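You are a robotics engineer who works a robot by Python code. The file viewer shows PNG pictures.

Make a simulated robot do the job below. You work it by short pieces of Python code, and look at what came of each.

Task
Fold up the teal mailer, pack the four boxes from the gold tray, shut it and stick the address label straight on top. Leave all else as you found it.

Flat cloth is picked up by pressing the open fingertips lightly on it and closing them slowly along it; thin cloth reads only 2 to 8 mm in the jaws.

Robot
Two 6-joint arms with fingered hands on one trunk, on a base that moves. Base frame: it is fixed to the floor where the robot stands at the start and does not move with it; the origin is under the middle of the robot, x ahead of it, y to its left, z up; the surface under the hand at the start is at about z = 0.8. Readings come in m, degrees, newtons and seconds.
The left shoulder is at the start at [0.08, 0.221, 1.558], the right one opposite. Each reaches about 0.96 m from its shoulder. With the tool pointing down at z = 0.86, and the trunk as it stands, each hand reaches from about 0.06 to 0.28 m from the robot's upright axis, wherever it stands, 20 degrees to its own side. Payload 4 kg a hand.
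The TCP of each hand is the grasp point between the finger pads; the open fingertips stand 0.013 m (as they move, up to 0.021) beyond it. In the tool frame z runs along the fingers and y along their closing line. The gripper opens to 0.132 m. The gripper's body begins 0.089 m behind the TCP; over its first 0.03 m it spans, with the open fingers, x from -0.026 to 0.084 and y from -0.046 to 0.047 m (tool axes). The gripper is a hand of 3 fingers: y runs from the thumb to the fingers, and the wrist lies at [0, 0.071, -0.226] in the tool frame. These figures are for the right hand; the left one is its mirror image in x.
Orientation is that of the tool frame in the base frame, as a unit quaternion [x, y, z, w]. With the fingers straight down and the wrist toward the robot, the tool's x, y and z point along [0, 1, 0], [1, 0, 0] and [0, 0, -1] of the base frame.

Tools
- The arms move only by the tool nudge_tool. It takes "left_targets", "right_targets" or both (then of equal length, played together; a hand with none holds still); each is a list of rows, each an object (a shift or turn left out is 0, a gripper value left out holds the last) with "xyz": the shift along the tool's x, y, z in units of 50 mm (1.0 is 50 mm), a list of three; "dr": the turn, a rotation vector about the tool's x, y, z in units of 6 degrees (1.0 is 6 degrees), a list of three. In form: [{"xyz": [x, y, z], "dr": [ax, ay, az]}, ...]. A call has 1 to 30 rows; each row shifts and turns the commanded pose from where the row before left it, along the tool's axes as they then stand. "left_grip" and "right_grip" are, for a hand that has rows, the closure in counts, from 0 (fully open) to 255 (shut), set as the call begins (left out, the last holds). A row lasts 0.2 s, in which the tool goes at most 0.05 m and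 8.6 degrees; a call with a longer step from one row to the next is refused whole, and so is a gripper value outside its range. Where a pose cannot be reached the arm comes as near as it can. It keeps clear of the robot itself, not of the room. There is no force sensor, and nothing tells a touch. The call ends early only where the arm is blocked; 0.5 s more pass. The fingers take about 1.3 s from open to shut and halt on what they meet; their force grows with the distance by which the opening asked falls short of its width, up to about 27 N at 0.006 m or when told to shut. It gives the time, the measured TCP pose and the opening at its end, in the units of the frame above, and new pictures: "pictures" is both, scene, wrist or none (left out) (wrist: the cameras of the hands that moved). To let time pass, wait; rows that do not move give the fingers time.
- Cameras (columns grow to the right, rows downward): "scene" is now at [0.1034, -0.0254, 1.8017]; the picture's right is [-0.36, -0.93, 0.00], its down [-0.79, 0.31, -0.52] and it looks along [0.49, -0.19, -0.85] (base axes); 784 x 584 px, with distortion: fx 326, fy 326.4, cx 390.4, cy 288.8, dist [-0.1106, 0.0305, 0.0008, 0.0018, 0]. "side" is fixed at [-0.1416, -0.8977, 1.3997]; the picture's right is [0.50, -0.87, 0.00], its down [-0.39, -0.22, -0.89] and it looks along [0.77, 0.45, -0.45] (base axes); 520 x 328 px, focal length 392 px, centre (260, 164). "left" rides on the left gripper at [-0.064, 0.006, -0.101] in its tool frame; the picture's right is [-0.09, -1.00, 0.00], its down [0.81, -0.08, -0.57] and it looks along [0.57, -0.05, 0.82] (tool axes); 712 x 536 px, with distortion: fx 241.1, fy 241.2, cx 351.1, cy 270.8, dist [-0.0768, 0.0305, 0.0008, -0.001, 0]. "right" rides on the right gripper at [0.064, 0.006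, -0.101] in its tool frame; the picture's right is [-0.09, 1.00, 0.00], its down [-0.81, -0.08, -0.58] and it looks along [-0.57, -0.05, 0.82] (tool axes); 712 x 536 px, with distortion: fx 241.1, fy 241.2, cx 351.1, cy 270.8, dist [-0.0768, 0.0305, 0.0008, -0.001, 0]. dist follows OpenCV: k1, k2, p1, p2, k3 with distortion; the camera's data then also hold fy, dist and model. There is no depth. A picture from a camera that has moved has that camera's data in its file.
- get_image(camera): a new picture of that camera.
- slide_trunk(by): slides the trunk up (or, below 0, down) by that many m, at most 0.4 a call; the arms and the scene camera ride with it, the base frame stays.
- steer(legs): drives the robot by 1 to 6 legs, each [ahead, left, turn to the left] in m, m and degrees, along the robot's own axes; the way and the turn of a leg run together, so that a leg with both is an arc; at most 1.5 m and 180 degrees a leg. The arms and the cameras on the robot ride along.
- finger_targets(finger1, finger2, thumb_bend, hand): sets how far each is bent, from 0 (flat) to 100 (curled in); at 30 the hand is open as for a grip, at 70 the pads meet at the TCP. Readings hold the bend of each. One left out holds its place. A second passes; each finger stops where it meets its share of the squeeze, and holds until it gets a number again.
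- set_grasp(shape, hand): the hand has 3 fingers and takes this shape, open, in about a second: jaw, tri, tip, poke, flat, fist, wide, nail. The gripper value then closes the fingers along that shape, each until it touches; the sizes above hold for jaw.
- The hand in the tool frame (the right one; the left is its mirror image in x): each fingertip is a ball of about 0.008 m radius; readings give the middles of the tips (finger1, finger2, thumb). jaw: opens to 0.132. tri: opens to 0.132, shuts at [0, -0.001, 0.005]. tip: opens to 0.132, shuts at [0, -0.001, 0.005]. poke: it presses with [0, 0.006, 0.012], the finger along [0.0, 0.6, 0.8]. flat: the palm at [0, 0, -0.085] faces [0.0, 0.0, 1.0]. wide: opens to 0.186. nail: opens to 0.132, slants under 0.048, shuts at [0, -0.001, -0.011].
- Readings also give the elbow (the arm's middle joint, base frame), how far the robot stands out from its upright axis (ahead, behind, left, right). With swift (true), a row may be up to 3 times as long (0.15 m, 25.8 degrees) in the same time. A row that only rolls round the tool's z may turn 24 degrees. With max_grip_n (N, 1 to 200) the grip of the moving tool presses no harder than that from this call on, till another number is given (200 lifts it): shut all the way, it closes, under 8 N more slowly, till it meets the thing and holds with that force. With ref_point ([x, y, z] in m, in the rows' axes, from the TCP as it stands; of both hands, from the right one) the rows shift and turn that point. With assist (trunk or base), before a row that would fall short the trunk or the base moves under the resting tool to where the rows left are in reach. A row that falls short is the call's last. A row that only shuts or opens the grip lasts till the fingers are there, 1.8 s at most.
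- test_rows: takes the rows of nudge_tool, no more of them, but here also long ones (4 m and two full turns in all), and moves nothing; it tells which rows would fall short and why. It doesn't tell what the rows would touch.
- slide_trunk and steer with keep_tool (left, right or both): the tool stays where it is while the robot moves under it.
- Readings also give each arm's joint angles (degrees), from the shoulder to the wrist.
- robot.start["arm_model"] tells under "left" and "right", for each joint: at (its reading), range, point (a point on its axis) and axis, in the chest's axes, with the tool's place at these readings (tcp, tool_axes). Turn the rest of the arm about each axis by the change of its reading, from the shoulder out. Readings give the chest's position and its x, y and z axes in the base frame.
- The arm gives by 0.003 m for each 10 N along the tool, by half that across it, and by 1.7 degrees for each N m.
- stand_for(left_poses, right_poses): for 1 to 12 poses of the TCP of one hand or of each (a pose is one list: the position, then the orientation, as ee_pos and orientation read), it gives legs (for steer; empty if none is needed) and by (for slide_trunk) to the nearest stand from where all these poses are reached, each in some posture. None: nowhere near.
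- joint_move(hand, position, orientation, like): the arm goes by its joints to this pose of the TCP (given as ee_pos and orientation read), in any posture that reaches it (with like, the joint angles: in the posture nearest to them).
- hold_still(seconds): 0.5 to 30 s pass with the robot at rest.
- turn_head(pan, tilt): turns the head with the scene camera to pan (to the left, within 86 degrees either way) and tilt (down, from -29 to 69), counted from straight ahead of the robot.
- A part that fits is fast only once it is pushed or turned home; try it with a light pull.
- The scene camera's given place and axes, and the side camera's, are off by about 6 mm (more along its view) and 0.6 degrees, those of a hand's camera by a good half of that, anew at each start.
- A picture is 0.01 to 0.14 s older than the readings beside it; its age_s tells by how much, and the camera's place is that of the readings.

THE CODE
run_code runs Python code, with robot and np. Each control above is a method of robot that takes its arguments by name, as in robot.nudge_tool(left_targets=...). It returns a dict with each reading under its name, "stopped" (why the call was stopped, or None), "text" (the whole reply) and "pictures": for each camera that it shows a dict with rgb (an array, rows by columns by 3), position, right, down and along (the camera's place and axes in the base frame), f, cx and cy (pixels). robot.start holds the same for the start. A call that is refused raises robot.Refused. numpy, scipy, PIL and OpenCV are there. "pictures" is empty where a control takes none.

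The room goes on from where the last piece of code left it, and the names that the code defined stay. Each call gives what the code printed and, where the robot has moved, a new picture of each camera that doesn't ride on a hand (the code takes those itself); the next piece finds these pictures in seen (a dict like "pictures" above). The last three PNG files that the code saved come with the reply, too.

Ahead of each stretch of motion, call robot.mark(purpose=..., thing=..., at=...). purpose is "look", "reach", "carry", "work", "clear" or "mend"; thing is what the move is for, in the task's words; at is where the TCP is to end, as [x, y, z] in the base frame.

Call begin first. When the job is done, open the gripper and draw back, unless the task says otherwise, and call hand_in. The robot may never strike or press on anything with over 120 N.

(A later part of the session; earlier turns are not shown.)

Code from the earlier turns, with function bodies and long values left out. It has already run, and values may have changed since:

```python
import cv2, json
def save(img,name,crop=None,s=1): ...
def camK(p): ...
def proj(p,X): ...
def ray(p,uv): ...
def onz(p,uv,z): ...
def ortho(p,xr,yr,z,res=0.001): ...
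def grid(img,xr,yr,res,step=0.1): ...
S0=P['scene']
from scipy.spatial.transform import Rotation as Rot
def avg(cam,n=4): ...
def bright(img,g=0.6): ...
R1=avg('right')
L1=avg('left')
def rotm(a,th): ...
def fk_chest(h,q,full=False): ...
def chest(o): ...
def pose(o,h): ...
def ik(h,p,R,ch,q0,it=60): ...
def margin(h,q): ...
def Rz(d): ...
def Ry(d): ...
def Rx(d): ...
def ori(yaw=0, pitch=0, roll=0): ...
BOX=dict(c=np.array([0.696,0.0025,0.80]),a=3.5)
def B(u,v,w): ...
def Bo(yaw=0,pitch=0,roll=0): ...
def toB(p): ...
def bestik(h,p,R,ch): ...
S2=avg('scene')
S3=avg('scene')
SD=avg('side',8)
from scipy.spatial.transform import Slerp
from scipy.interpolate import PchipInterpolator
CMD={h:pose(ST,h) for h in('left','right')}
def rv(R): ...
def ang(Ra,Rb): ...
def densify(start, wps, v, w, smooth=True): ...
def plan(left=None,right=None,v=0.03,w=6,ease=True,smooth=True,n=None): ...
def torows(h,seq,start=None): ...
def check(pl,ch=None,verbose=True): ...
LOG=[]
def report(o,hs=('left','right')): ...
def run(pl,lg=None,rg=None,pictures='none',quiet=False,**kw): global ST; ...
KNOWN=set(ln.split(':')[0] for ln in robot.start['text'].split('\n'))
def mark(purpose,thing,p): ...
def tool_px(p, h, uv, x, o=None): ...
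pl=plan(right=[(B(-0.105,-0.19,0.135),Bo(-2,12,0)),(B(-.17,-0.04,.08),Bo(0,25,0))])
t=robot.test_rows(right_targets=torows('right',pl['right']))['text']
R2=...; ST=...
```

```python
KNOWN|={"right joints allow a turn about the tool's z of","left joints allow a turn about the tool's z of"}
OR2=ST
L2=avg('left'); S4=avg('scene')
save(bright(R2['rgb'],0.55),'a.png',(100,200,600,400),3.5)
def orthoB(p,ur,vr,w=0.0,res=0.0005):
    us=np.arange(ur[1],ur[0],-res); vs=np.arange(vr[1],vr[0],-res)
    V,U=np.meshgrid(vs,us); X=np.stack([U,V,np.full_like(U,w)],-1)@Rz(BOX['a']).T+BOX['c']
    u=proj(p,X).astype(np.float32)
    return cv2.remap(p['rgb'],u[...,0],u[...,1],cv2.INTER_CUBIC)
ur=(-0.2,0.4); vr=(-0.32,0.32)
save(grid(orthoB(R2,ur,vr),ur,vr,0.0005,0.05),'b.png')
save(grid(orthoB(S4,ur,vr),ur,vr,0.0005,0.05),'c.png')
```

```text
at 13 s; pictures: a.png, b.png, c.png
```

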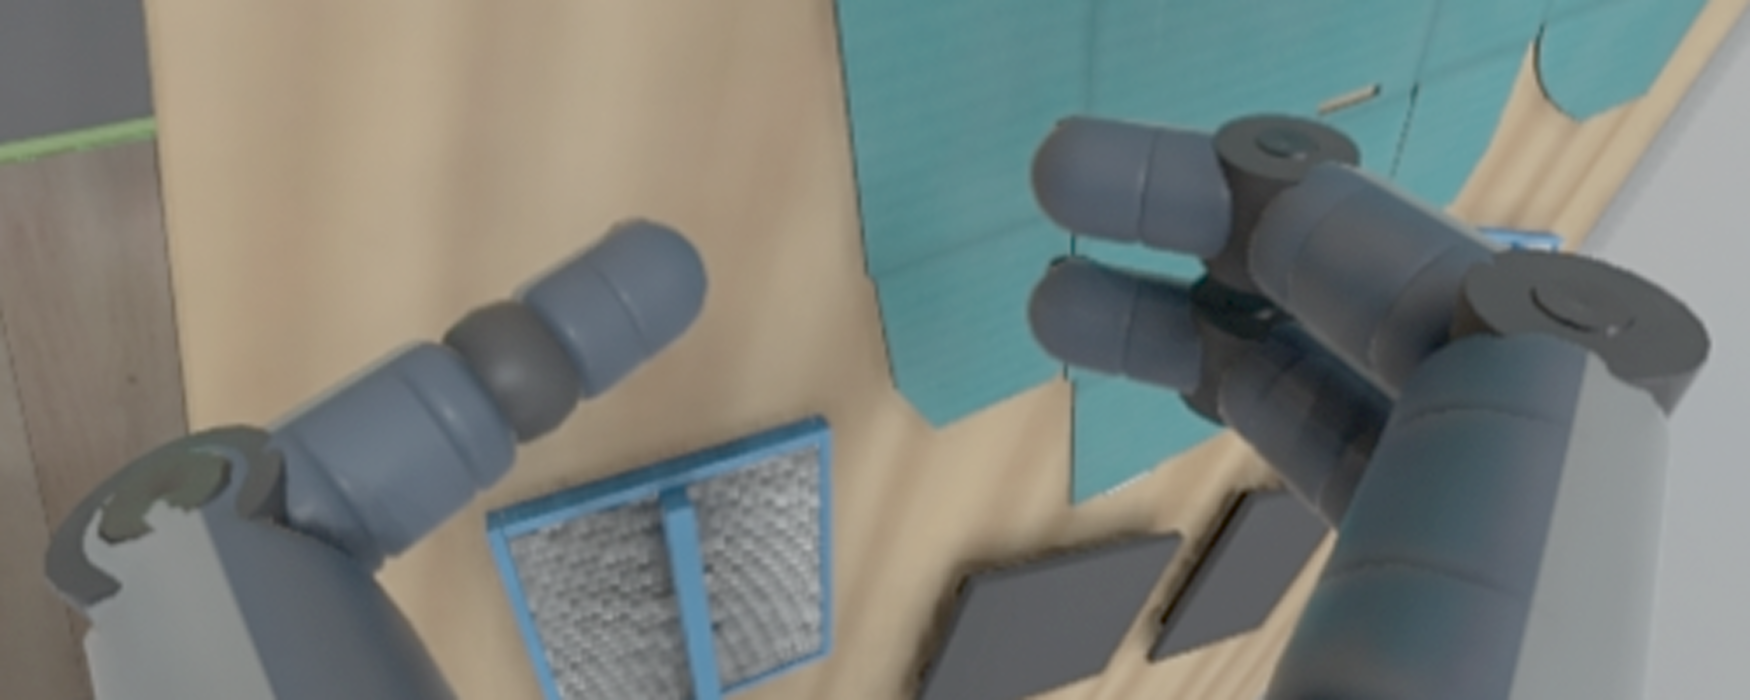

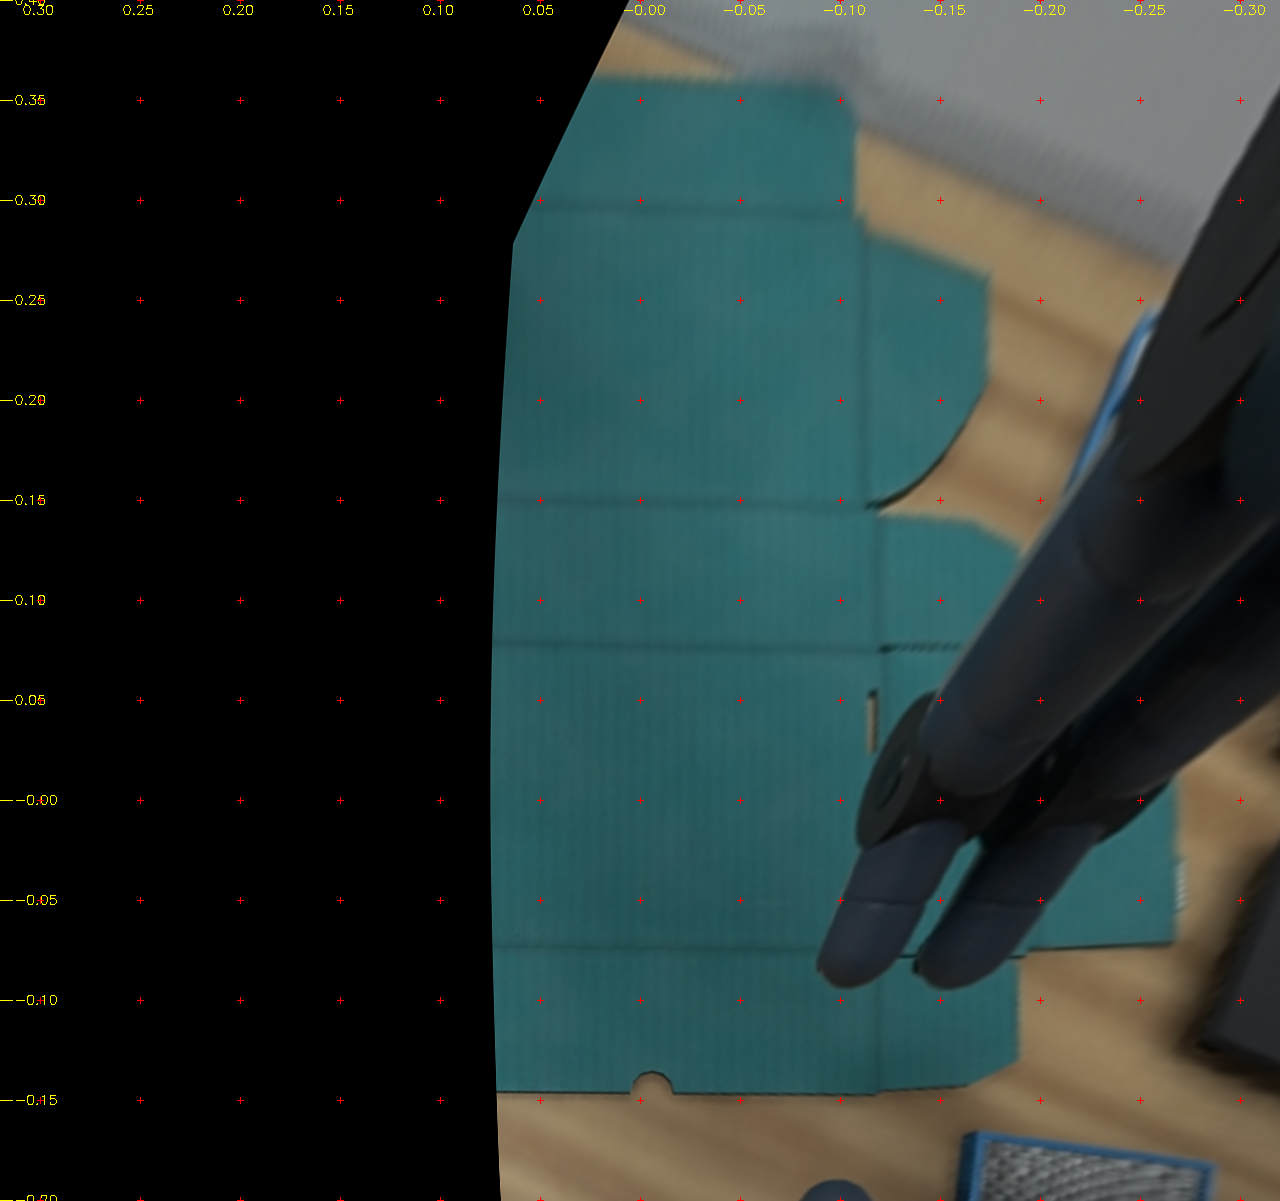

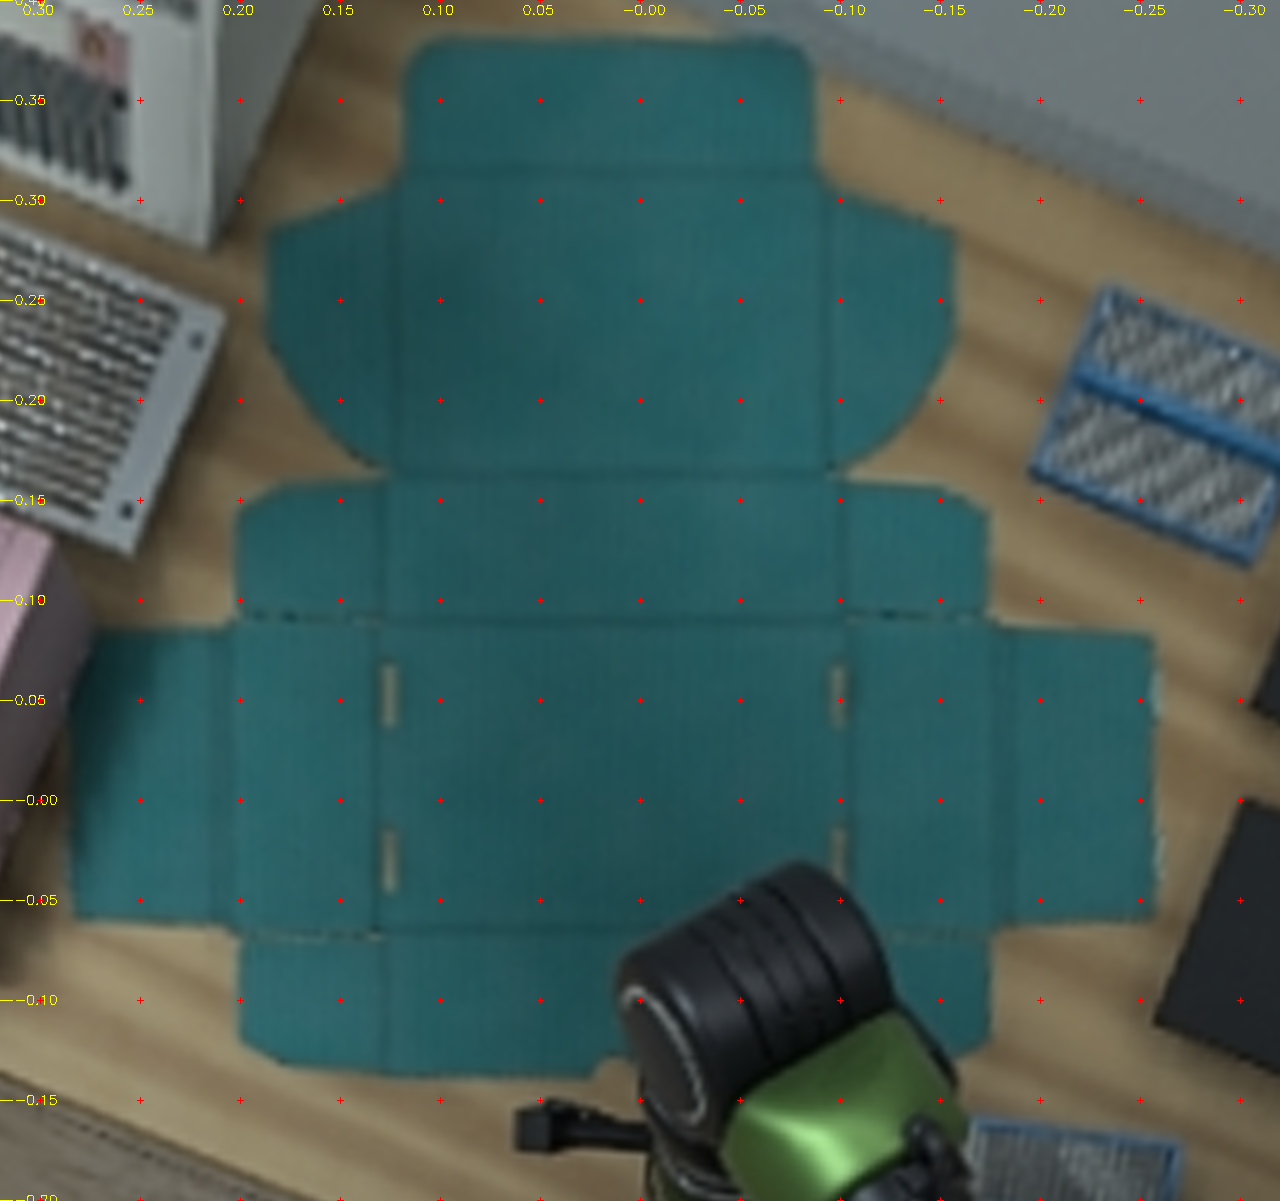

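```python
from scipy.optimize import least_squares
from scipy.ndimage import map_coordinates
D=dict(hu=0.0775,hv=0.117,fr=0.151,ear=0.187,inn=0.270,iu=0.071,iu0=0.074,earu=0.147,wing=0.171,tuck=0.369,tv=0.103)
CAL={c:np.zeros(6) for c in('scene','side','left','right')}
def cor(p,cam,x=None):
    x=CAL[cam] if x is None else x
    R=np.array([p['right'],p['down'],p['along']],float); U,_,Vt=np.linalg.svd(R); R=U@Vt
    R2_=Rot.from_rotvec(x[3:]).as_matrix()@R
    q=dict(p); q['position']=np.array(p['position'])+x[:3]@R; q['right'],q['down'],q['along']=R2_; return q
def edges(D):
    E=[]
    for s in(1,-1):
        E+= [((-D['fr'],s*0.018),(-D['fr'],s*0.11),(-1,0)),((-0.13,s*D['ear']),(-0.088,s*D['ear']),(0,s)),((0.13,s*D['ear']),(0.088,s*D['ear']),(0,s)),
             ((-0.022,s*D['inn']),(0.022,s*D['inn']),(0,s)),((-0.068,s*D['inn']),(-0.058,s*D['inn']),(0,s)),((0.068,s*D['inn']),(0.058,s*D['inn']),(0,s)),
             ((-D['iu0'],s*0.202),(-D['iu'],s*0.266),(-1,0)),((D['iu0'],s*0.202),(D['iu'],s*0.266),(1,0)),
             ((-D['earu']-0.001,s*0.125),(-D['earu'],s*0.158),(-1,0)),((D['earu']+0.001,s*0.14),(D['earu'],s*0.158),(1,0)),
             ((0.226,s*D['wing']),(0.268,s*D['wing']),(0,s)),((0.31,s*D['tv']),(0.345,s*D['tv']),(0,s)),((D['tuck'],s*0.003),(D['tuck'],s*0.08),(1,0))]
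    return E
def samples(D):
    X=[];Nn=[]
    for a,b,n in edges(D):
        for t in np.linspace(0,1,6): X.append(np.array(a)*(1-t)+np.array(b)*t); Nn.append(n)
    return np.array(X),np.array(Nn,float)
def w3(X,bx): return np.c_[X,np.zeros(len(X))]@Rz(bx[3]).T+bx[:3]
def findedges(p,X,Nn,bx,rng):
    img=p['rgb'].astype(float); out=[]
    ts=np.linspace(-rng,rng,81)
    for i,(x,n) in enumerate(zip(X,Nn)):
        u=proj(p,w3(x+ts[:,None]*n,bx)); H,W=img.shape[:2]
        if u.min()<2 or u[:,0].max()>W-3 or u[:,1].max()>H-3: continue
        c=np.stack([map_coordinates(img[...,k],[u[:,1],u[:,0]],order=1) for k in range(3)],1)
        s=(c[:,2]-c[:,0]); a=c[:6].mean(0); b=c[-6:].mean(0)
        if not(a[1]-a[0]>0.3*a[1] and a[2]-a[0]>0.3*a[2] and b[0]-b[2]>0.25*b[0]): continue
        m=(s[:6].mean()+s[-6:].mean())/2; k=np.argmax(s<m)
        if k==0: continue
        f=(s[k-1]-m)/(s[k-1]-s[k]); out.append((i,u[k-1]*(1-f)+u[k]*f))
    return out
views=[('right',R1),('right',R2),('left',L1),('left',L2),('scene',S0),('scene',S2),('scene',S4),('side',SD)]
keys=list(D); cams=list(CAL)
def unpack(x): return x[:4],dict(zip(keys,x[4:4+len(keys)])),{c:x[4+len(keys)+6*i:10+len(keys)+6*i] for i,c in enumerate(cams)}
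x0=np.r_[0.696,0.0,0.80,3.5,[D[k] for k in keys],np.zeros(24)]
x=x0.copy(); x[4+len(keys)+3:4+len(keys)+5]=[0,0]
x[4+len(keys):4+len(keys)+3]=np.array([S4['right'],S4['down'],S4['along']])@np.array([-0.012,-0.015,0])
tipobs=[(R2,OR2,'right',np.array(OR2['right_fingertips']),np.array([(1083/3.5+100,177/3.5+200),(1078/3.5+100,315/3.5+200),(655/3.5+100,278/3.5+200)])-0.36)]
for it,rng in enumerate((0.016,0.01,0.008)):
    bx,Dd,C=unpack(x); X,Nn=samples(Dd)
    obs=[findedges(cor(p,c,C[c]),X,Nn,bx,rng*(1.3 if c in('scene','side') else 1)) for c,p in views]
    def res(x,det=False):
        bx,Dd,C=unpack(x); X,Nn=samples(Dd); r=[]
        for (c,p),ob in zip(views,obs):
            if not ob: r.append(np.zeros(0)); continue
            q=cor(p,c,C[c]); idx=[i for i,_ in ob]; uv=np.array([u for _,u in ob])
            Pw=(onz(q,uv,bx[2])-bx[:3])@Rz(bx[3]); 
            r.append(((Pw[:,:2]-X[idx])*Nn[idx]).sum(1)/{'scene':0.002,'side':0.004}.get(c,0.001))
        if det: return r
        for p,o_,h,tp,uv in tipobs:
            T,R=pose(o_,h); r.append((proj(cor(p,h,C[h]),tp@R.T+T)-uv).ravel()/1.0)
        for c in cams:
            k=1 if c in('scene','side') else 0.55
            r+=[C[c][:3]/(0.006*k),C[c][3:]/(np.radians(0.6)*k)]
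        r.append((x[4:4+len(keys)]-x0[4:4+len(keys)])/0.01)
        return np.concatenate(r)
    sol=least_squares(res,x,loss='soft_l1',x_scale=np.r_[0.01,0.01,0.01,1,[0.01]*len(keys),[0.01]*24]); x=sol.x
bx,Dd,C=unpack(x); print(bx,{k:round(v,4) for k,v in Dd.items()})
for c in cams: print(c,(C[c][:3]*1000).round(1),np.degrees(C[c][3:]).round(2))
print([(len(r_),round(float(r_.std()),2) if len(r_) else 0) for r_ in res(x,True)])
print(np.sqrt(np.diag(np.linalg.inv(sol.jac.T@sol.jac)))[:4])
for p,o_,h,tp,uv in tipobs:
    T,R=pose(o_,h); print(proj(p,tp@R.T+T)-uv, proj(cor(p,h,C[h]),tp@R.T+T)-uv)
```

```text
[ 7.00731746e-01 -1.38032892e-04  8.03746012e-01  3.69880440e+00] {'hu': np.float64(0.0775), 'hv': np.float64(0.117), 'fr': np.float64(0.1496), 'ear': np.float64(0.1871), 'inn': np.float64(0.2691), 'iu': np.float64(0.071), 'iu0': np.float64(0.0738), 'earu': np.float64(0.1452), 'wing': np.float64(0.1708), 'tuck': np.float64(0.3666), 'tv': np.float64(0.1023)}
scene [ 1.1  2.5 -1.9] [ 0.11 -0.78  0.28]
side [ 2.1 -1.7 -2.5] [-0.41 -0.05  0.15]
left [-2.9 -3.4 -8.1] [-0.19  0.2  -0.21]
right [ 2.1 -1.1 -6.5] [ 0.37 -0.44  0.41]
[(54, 0.26), (58, 0.28), (16, 0.13), (14, 0.16), (117, 0.16), (116, 0.2), (129, 0.2), (65, 0.18)]
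[0.00054271 0.00093574 0.00088216 0.09372747]
[[10.94888185 -4.25150428]
 [ 9.94898166  0.57108558]
 [-1.83433839  2.37670084]] [[ 0.34138259 -1.3391869 ]
 [ 0.12511379  0.61775842]
 [-4.52227528  2.08909974]]
at 13 s; pictures: none, as the robot has not moved
```

```python
for c in cams: CAL[c]=C[c].copy()
BOX['c']=np.array(bx[:3]); BOX['a']=float(bx[3])
z=lambda a,b:(a/3.5+100-0.36,b/3.5+200-0.36)
q=cor(R2,'right')
print('thumb tip,DIP',tool_px(q,'right',[z(655,278),z(512,370)],0,OR2).round(4),'PIP',tool_px(q,'right',[z(165,495)],0.012,OR2).round(4))
print('f1 tip',tool_px(q,'right',[z(1083,177)],0.012,OR2).round(4),'DIP,PIP',tool_px(q,'right',[z(1288,145),z(1585,305)],0.023,OR2).round(4))
q=cor(R1,'right')
print('open: DIP,PIP',tool_px(q,'right',[(513,234),(532,279)],0.023,robot.start).round(4), tool_px(q,'right',[(492,229)],0.012,robot.start).round(4))
print(tool_px(q,'right',[(178,328)],0.012,robot.start).round(4), tool_px(q,'right',[(213,268)],0.0,robot.start).round(4))
SD2=avg('side',6)
a=cv2.resize(bright(R2['rgb'][245:335,370:470],0.5),None,fx=9,fy=9,interpolation=cv2.INTER_CUBIC)
b=cv2.resize(bright(R2['rgb'][245:335,230:320],0.5),None,fx=9,fy=9,interpolation=cv2.INTER_CUBIC)
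save(np.hstack([b,a]),'a.png')
save(bright(SD2['rgb'],0.6),'b.png',(50,70,170,200),8)
```

```text
thumb tip,DIP [[ 0.     -0.029  -0.0107]
 [ 0.     -0.0436 -0.028 ]] PIP [[ 0.012  -0.0632 -0.0557]]
f1 tip [[ 0.012   0.0294 -0.0118]] DIP,PIP [[ 0.023   0.0478 -0.0262]
 [ 0.023   0.0605 -0.0544]]
open: DIP,PIP [[ 0.023   0.0684 -0.0246]
 [ 0.023   0.059  -0.052 ]] [[0.012  0.0755 0.0014]]
[[ 0.012  -0.0542 -0.0528]] [[ 0.     -0.0735  0.0022]]
at 13 s; pictures: a.png, b.png
```

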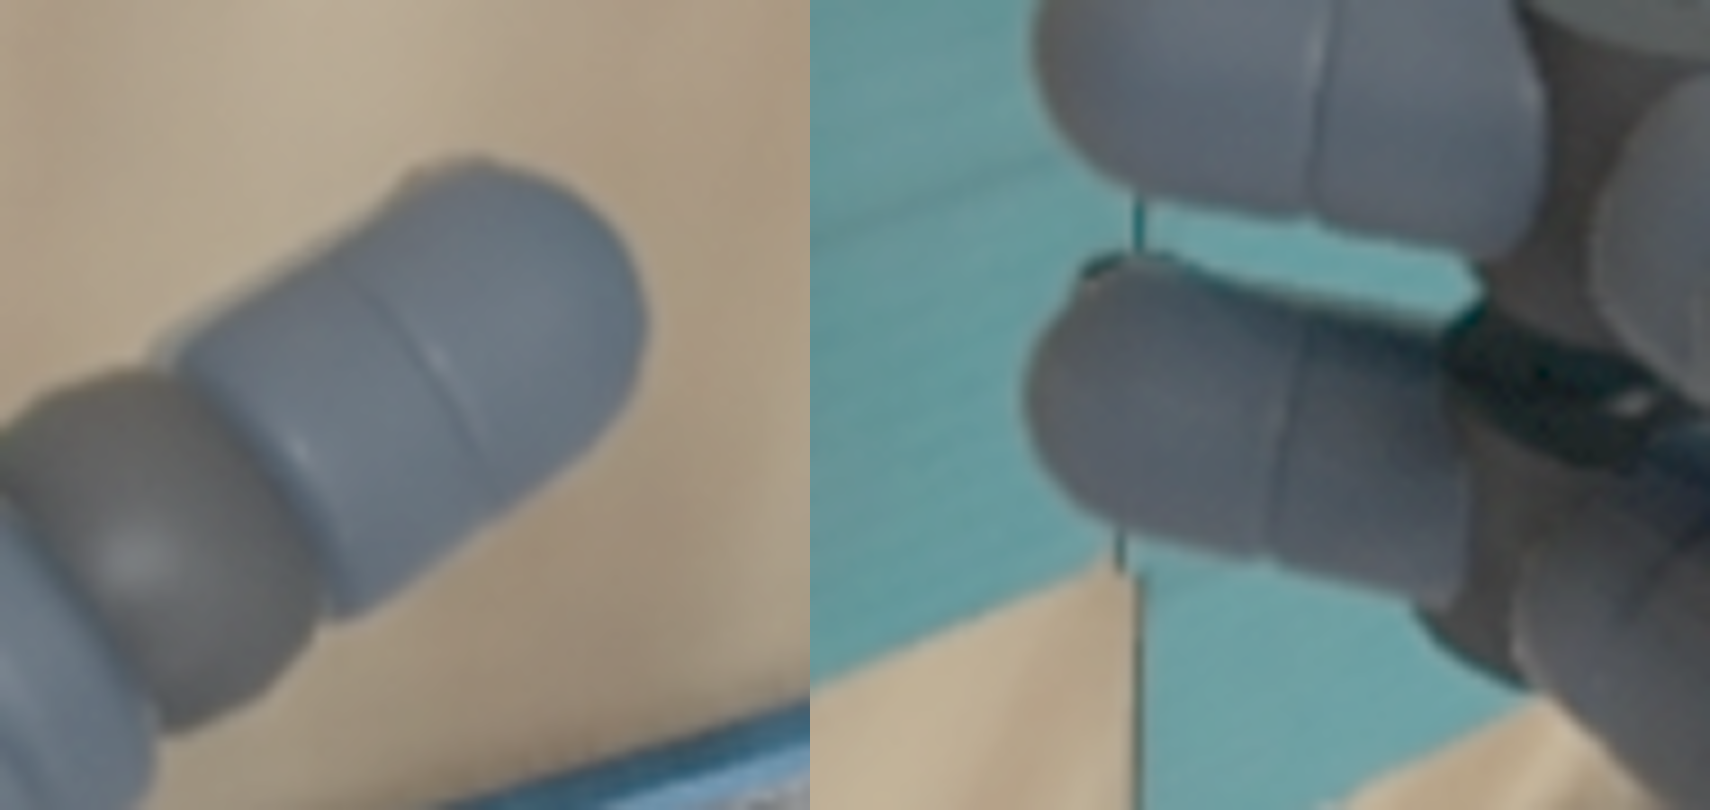

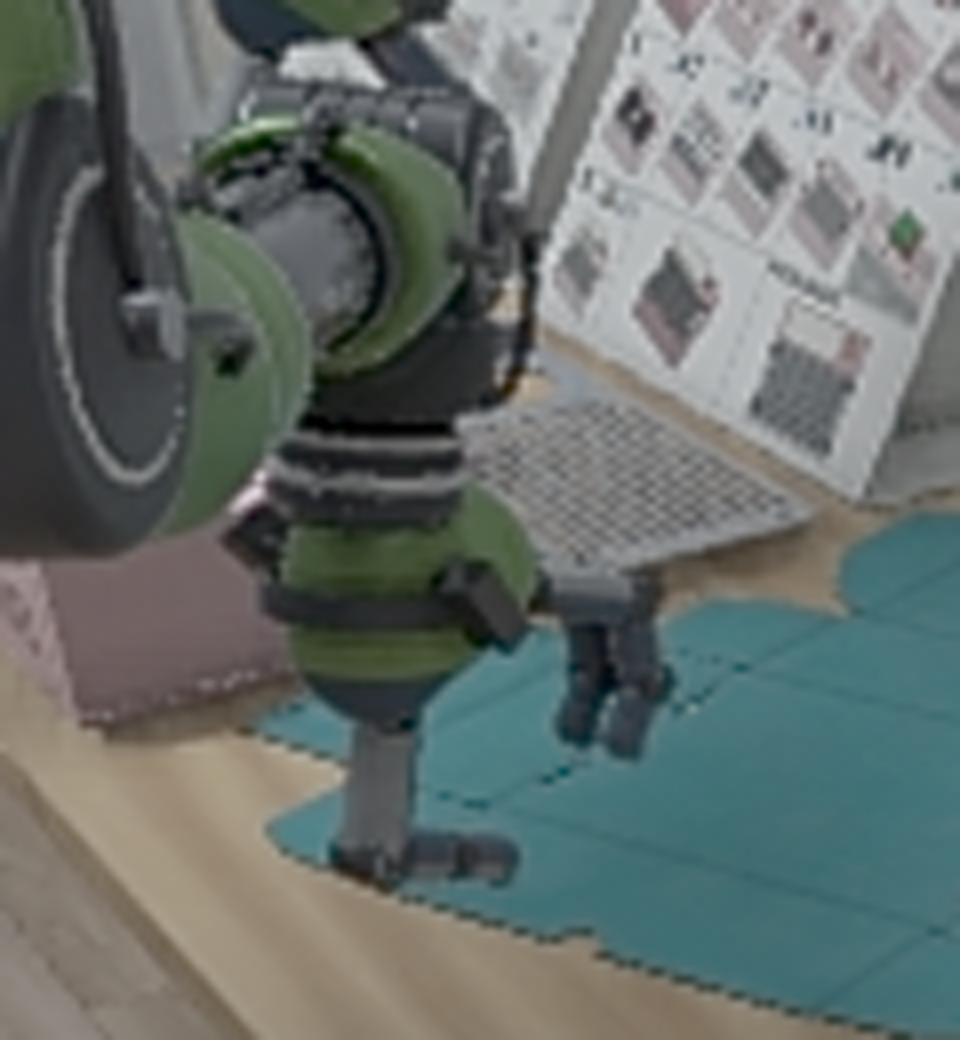

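```python
def hand_caps(h,shape='jaw',g=0):
    # capsules (a,b,r,name) in tool frame
    s=1 if h=='right' else -1; f=g/255.
    if shape=='nail' and g>100:
        yt=0.008+0.066*(1-f); k=(0.03-yt)
        F=[(0.032,-0.097),(0.0605-0.5*k,-0.054),(0.0478-k*0.95,-0.027),(yt,-0.0113)]
        T=[(-0.032,-0.099),(-0.0632+0.5*k,-0.056),(-0.0445+k*0.95,-0.029),(-yt-0.001,-0.012)]
    elif shape=='poke':
        F=[(0.032,-0.097),(0.056,-0.054),(0.03,-0.045),(0.015,-0.06)]
        T=[(-0.032,-0.099),(-0.033,-0.045),(-0.013,-0.013),(0.001,0.0056)]
    else:
        yt=0.008+(0.094 if shape=='wide' else 0.066)*(1-f); zt=0.005+0.008*4*f*(1-f)*(shape!='wide')-(0.018*(1-f)**2 if shape=='wide' else 0)
        F=[(0.032,-0.097),(0.027+0.45*yt,-0.05+zt-0.005),(0.008+0.82*yt,zt-0.026),(yt,zt)]
        T=[(-0.032,-0.099),(-0.027-0.42*yt,-0.051+zt-0.005),(-0.007-0.82*yt,zt-0.024),(-yt-0.001,zt-0.001)]
    C=[]
    for nm,x,ch in(('f1',0.012,F),('f2',-0.012,F),('th',0,T)):
        for i,r in enumerate((0.0125,0.0105,0.008)):
            C.append((np.array([s*x,*ch[i]]),np.array([s*x,*ch[i+1]]),r,nm+str(i)))
    C.append((np.array([0,-0.02,-0.112]),np.array([0,0.02,-0.112]),0.029,'palm'))
    C.append((np.array([s*0.03,0.006,-0.12]),np.array([s*0.068,0.006,-0.108]),0.017,'cam'))
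    C.append((np.array([0,0.005,-0.14]),np.array([0,0.06,-0.213]),0.036,'neck'))
    C.append((np.array([0,0.071,-0.226]),np.array([0,0.071,-0.226]),0.058,'wrist'))
    return C
def spheres(h,P,shape,g,q=None,ch=None):
    p,R=P; S=[];r=[];nm=[]
    for a,b,rr,n in hand_caps(h,shape,g):
        k=max(2,int(np.linalg.norm(b-a)/0.005)+1)
        for t in np.linspace(0,1,k): S.append(R@(a*(1-t)+b*t)+p); r.append(rr); nm.append(n)
    if q is not None:
        c,C_=ch or chest(ST); _,_,pts,_=fk_chest(h,q,True); e=C_@pts[2]+c; w=C_@pts[4]+c
        for t in np.linspace(0,1,16): S.append(e*(1-t)+w*t); r.append(0.065-0.025*t); nm.append('fore')
    return np.array(S),np.array(r),nm
def hh(A,Bb):
    d=np.linalg.norm(A[0][:,None]-Bb[0][None],axis=2)-A[1][:,None]-Bb[1][None]; i,j=np.unravel_index(d.argmin(),d.shape); return round(float(d.min()),4),A[2][i],Bb[2][j]
HU,HV,HW=0.077,0.1165,0.0728
def blank(A):
    # panels as polygons in box frame; A: fold angles in degrees
    g=lambda k:A.get(k,0.); Pn={}
    def hinge(T,pt,ax,a):
        R=rotm(ax,np.radians(a)); pt=np.array([*pt,0.]); return (T[0]@R,T[0]@(pt-R@pt)+T[1])
    def put(n,T,poly): Pn[n]=np.c_[np.array(poly,float),np.zeros(len(poly))]@T[0].T+T[1]
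    I=(np.eye(3),np.zeros(3)); put('base',I,[(-HU,-HV),(HU,-HV),(HU,HV),(-HU,HV)])
    TF=hinge(I,(-HU,0),(0,1,0),g('F')); put('F',TF,[(-HU,-.1135),(-.1496,-.1135),(-.1496,.1135),(-HU,.1135)])
    TK=hinge(I,(HU,0),(0,-1,0),g('K')); put('K',TK,[(HU,-.1135),(.1505,-.1135),(.1505,.1135),(HU,.1135)])
    TL=hinge(TK,(.1505,0),(0,-1,0),g('L')); put('L',TL,[(.1505,-.1075),(.300,-.1075),(.300,.1075),(.1505,.1075)])
    TT=hinge(TL,(.300,0),(0,-1,0),g('T')); put('T',TT,[(.300,-.1023),(.354,-.1023),(.3666,-.09),(.3666,.09),(.354,.1023),(.300,.1023)])
    for s,n in((1,'l'),(-1,'r')):
        for T,sg,k in((TF,-1,'F'),(TK,1,'K')):
            put('e'+k+n,hinge(T,(0,s*.1135),(s,0,0),g('e'+k+n)),[(sg*.0795,s*.1135),(sg*.0795,s*.187),(sg*.132,s*.187),(sg*.1452,s*.163),(sg*.147,s*.1135)])
        TS=hinge(I,(0,s*HV),(s,0,0),g('S'+n)); put('S'+n,TS,[(-HU,s*HV),(-HU,s*.190),(HU,s*.190),(HU,s*HV)])
        TP=hinge(TS,(0,s*.190),(s,0,0),g('P'+n)); put('P'+n,TP,[(-.074,s*.190),(-.074,s*.1975),(.074,s*.1975),(.074,s*.190)])
        TI=hinge(TP,(0,s*.1975),(s,0,0),g('I'+n)); put('I'+n,TI,[(-.074,s*.1975),(-.071,s*.269),(.071,s*.269),(.074,s*.1975)])
        put('W'+n,hinge(TL,(0,s*.1075),(s,0,0),g('W'+n)),[(.153,s*.1075),(.159,s*.124),(.175,s*.143),(.194,s*.157),(.219,s*.171),(.271,s*.171),(.295,s*.1075)])
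    return Pn
def toW(X): return np.asarray(X)@Rz(BOX['a']).T+BOX['c']
def polydist(X,poly):
    n=np.cross(poly[1]-poly[0],poly[2]-poly[1]); n/=np.linalg.norm(n); hgt=(X-poly[0])@n
    inside=np.ones(len(X),bool); dm=np.full(len(X),9.)
    for a,b in zip(poly,np.roll(poly,-1,0)):
        e=b-a; inside&=(np.cross(e,X-a)@n>=0); t=np.clip((X-a)@e/(e@e),0,1); dm=np.minimum(dm,np.linalg.norm(X-a-t[:,None]*e,axis=1))
    return np.where(inside,np.abs(hgt),dm)
def hb(S,A,thr=0.012):
    X=toB(S[0]); out={}
    for n,poly in blank(A).items():
        d=polydist(X,poly)-S[1]
        if d.min()<thr: out[n]=(round(float(d.min())*1000),S[2][d.argmin()])
    d=X[:,2]-S[1]
    if d.min()<thr: out['table']=(round(float(d.min())*1000),S[2][d.argmin()])
    return out
def overlay(p,cam,A,s=1,crop=None,S=None,g=0.75):
    img=bright(p['rgb'],g); x0=y0=0
    if crop: x0,y0,x1,y1=crop; img=img[y0:y1,x0:x1]
    img=np.ascontiguousarray(cv2.resize(img,None,fx=s,fy=s,interpolation=cv2.INTER_CUBIC)); q=cor(p,cam)
    if A is not None:
      for n,poly in blank(A).items():
        for a,b in zip(poly,np.roll(poly,-1,0)):
            u=proj(q,toW(a+np.linspace(0,1,12)[:,None]*(b-a))); u=u[u[:,0]>-5e3]
            if len(u)>1: cv2.polylines(img,[np.round(((u-[x0,y0]+0.5)*s-0.5)*16).astype(np.int32)],False,(255,255,0),1,cv2.LINE_AA,4)
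    if S is not None:
        u=proj(q,S[0]); d=(S[0]-q['position'])@q['along']
        for ui,ri,di in zip(u,S[1],d):
            if ui[0]>-5e3: cv2.circle(img,tuple(np.round((ui-[x0,y0]+0.5)*s).astype(int)),int(ri/di*q['f']*s),(255,0,0),1)
    return img
def at_tip(tip_w,R,tip_t): return (np.asarray(tip_w)-R@np.asarray(tip_t),R)
TH_NAIL=np.array([0,-0.031,-0.012])
for h in CMD: CMD[h]=pose(ST,h)
RL=Bo(-15,20,-25)
tipsJ=np.array([[-0.012,0.008,0.005],[0.012,0.008,0.005],[0,-0.009,0.004]])
print('left tip heights',(tipsJ@RL.T).round(4))
PL=(B(0.01,0.06,0.017),RL); ql=bestik('left',*PL,chest(ST)); print(ql)
SL=spheres('left',PL,'jaw',255,ql[1])
for a in(0,30,60,90,110,130):
    r_=0.078 if a<60 else 0.064; off=0.008
    tip=np.array([-HU,-0.045,0])+rotm((0,1,0),np.radians(a))@np.array([-r_,0,off if a<40 else -off])
    PR=at_tip(B(*tip),Bo(0,25,min(a,60)/4),TH_NAIL); qr=bestik('right',*PR,chest(ST)); SR=spheres('right',PR,'nail',170,qr[1])
    print(a,round(qr[0]),hh(SL,SR),hb(SR,{'F':a}),hb(SL,{'F':a}))
save(overlay(SD2,'side',{},6,(40,60,240,210),spheres('right',pose(ST,'right'),'nail',170,ST['right_joint angles'])),'a.png')
save(overlay(R2,'right',{},2),'b.png')
```

```text
left tip heights [[ 0.0068 -0.0133  0.0033]
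 [ 0.011   0.008  -0.0068]
 [-0.0075 -0.0014 -0.0062]]
(np.float64(29.394092999478843), array([ -7.70852168,  23.21270635,   0.        ,  38.64312957,
        22.01170861, -85.605907  , -14.60407914]))
0 28 (0.0899, 'cam', 'f10') {'F': (2, 'th2'), 'table': (0, 'th2')} {'base': (2, 'f22'), 'table': (2, 'f22')}
30 23 (0.0784, 'cam', 'f10') {'F': (2, 'th2')} {'base': (2, 'f22'), 'table': (2, 'f22')}
60 24 (0.0783, 'cam', 'f10') {'F': (0, 'th2')} {'base': (2, 'f22'), 'table': (2, 'f22')}
90 22 (0.0631, 'cam', 'cam') {'F': (0, 'th2')} {'base': (2, 'f22'), 'table': (2, 'f22')}
110 23 (0.0486, 'cam', 'cam') {'F': (0, 'th2')} {'base': (2, 'f22'), 'F': (3, 'th0'), 'eFl': (9, 'th0'), 'table': (2, 'f22')}
130 25 (0.0352, 'cam', 'cam') {'F': (0, 'th2')} {'base': (2, 'f22'), 'F': (-12, 'th0'), 'eFl': (9, 'th0'), 'table': (2, 'f22')}
at 13 s; pictures: a.png, b.png
```

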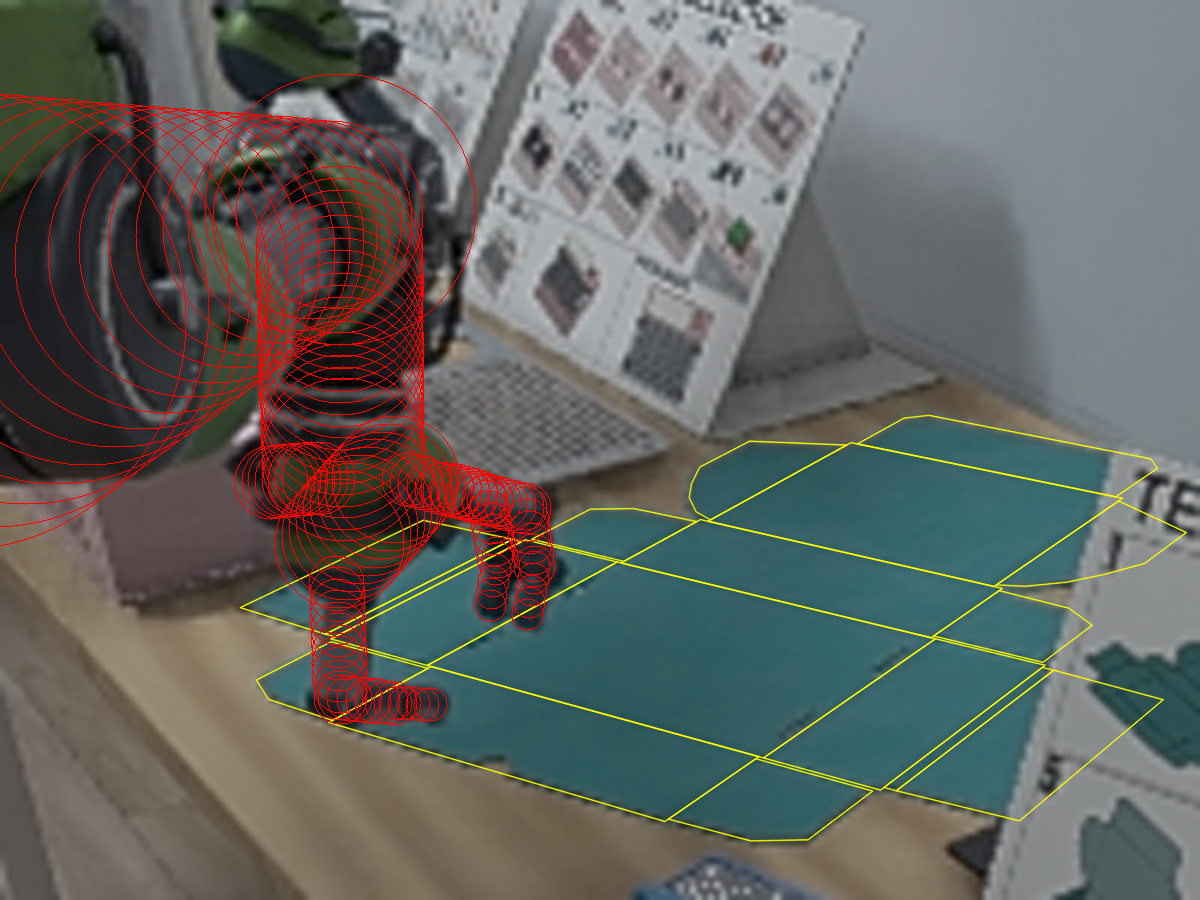

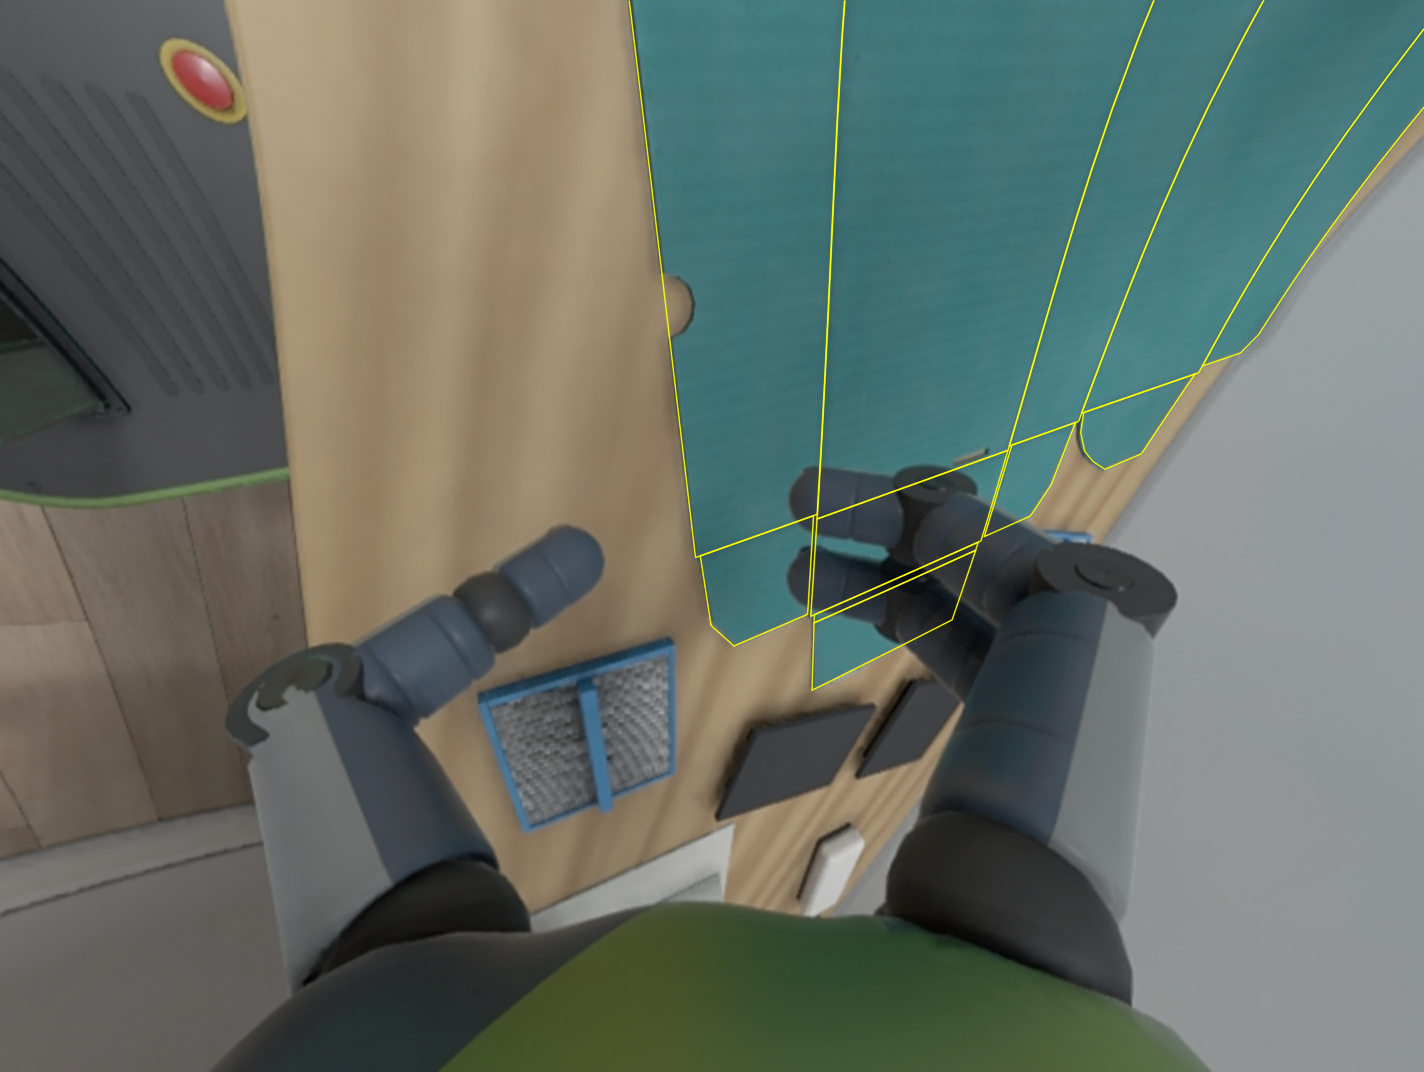

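```python
RL=Bo(-15,15,-22)
low=(tipsJ@RL.T)[:,2].min(); print(low)
PL=(B(0.025,0.05,0.008-low+0.006),RL)
RR=Bo(0,25,0)
PR=at_tip(B(-0.1496-0.014,-0.04,0.009+0.005),RR,TH_NAIL)
pl=plan(left=[(B(0.06,0.19,0.135),Bo(-10,10,-14)),(B(0.03,0.07,0.05),RL),PL],right=[PR],v=0.035)
check(pl)
mark('reach','base and front wall of the teal mailer',PL[0])
o=run(pl,lg=255)
print(o['left_fingertips'],o['right_fingertips'])
R3=avg('right'); L3=avg('left')
save(overlay(R3,'right',{},2),'a.png'); save(overlay(L3,'left',{},2),'b.png')
```

```text
-0.007053450556224879
left rows 12 min margin 0 max err 0.0304 max joint step 17 end q [-10.  36.   0.  17.  19. -81. -14.]
right rows 12 min margin 17 max err 0.0002 max joint step 2 end q [-30.  -4.   0.  78.   7. -88.  26.]
STOPPED None ['left hand out of reach, approached as far as the arm can: row 1 (row 1: joint 5 at its end (1 is at the shoulder); short by 0.011 m and 1.0 degrees)']
left box [0.1057 0.3427 0.1661] err mm [ 80.7 292.7 145. ] deg 26.6 w 0.1103 bend [37.0, 37.0, 37.0]
right box [-0.1769 -0.0389  0.0757] err mm [-46.5   1.1  59.4] deg 0.4 w 0.0442 bend [60.0, 60.0, 48.0]
[[-0.0123, 0.062, 0.0058], [0.0116, 0.0626, 0.0063], [0.0007, -0.0628, 0.0041]] [[0.0124, 0.0296, -0.0113], [-0.0119, 0.0302, -0.0111], [-0.0001, -0.031, -0.012]]
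at 17 s; pictures: scene, side, a.png, b.png
```

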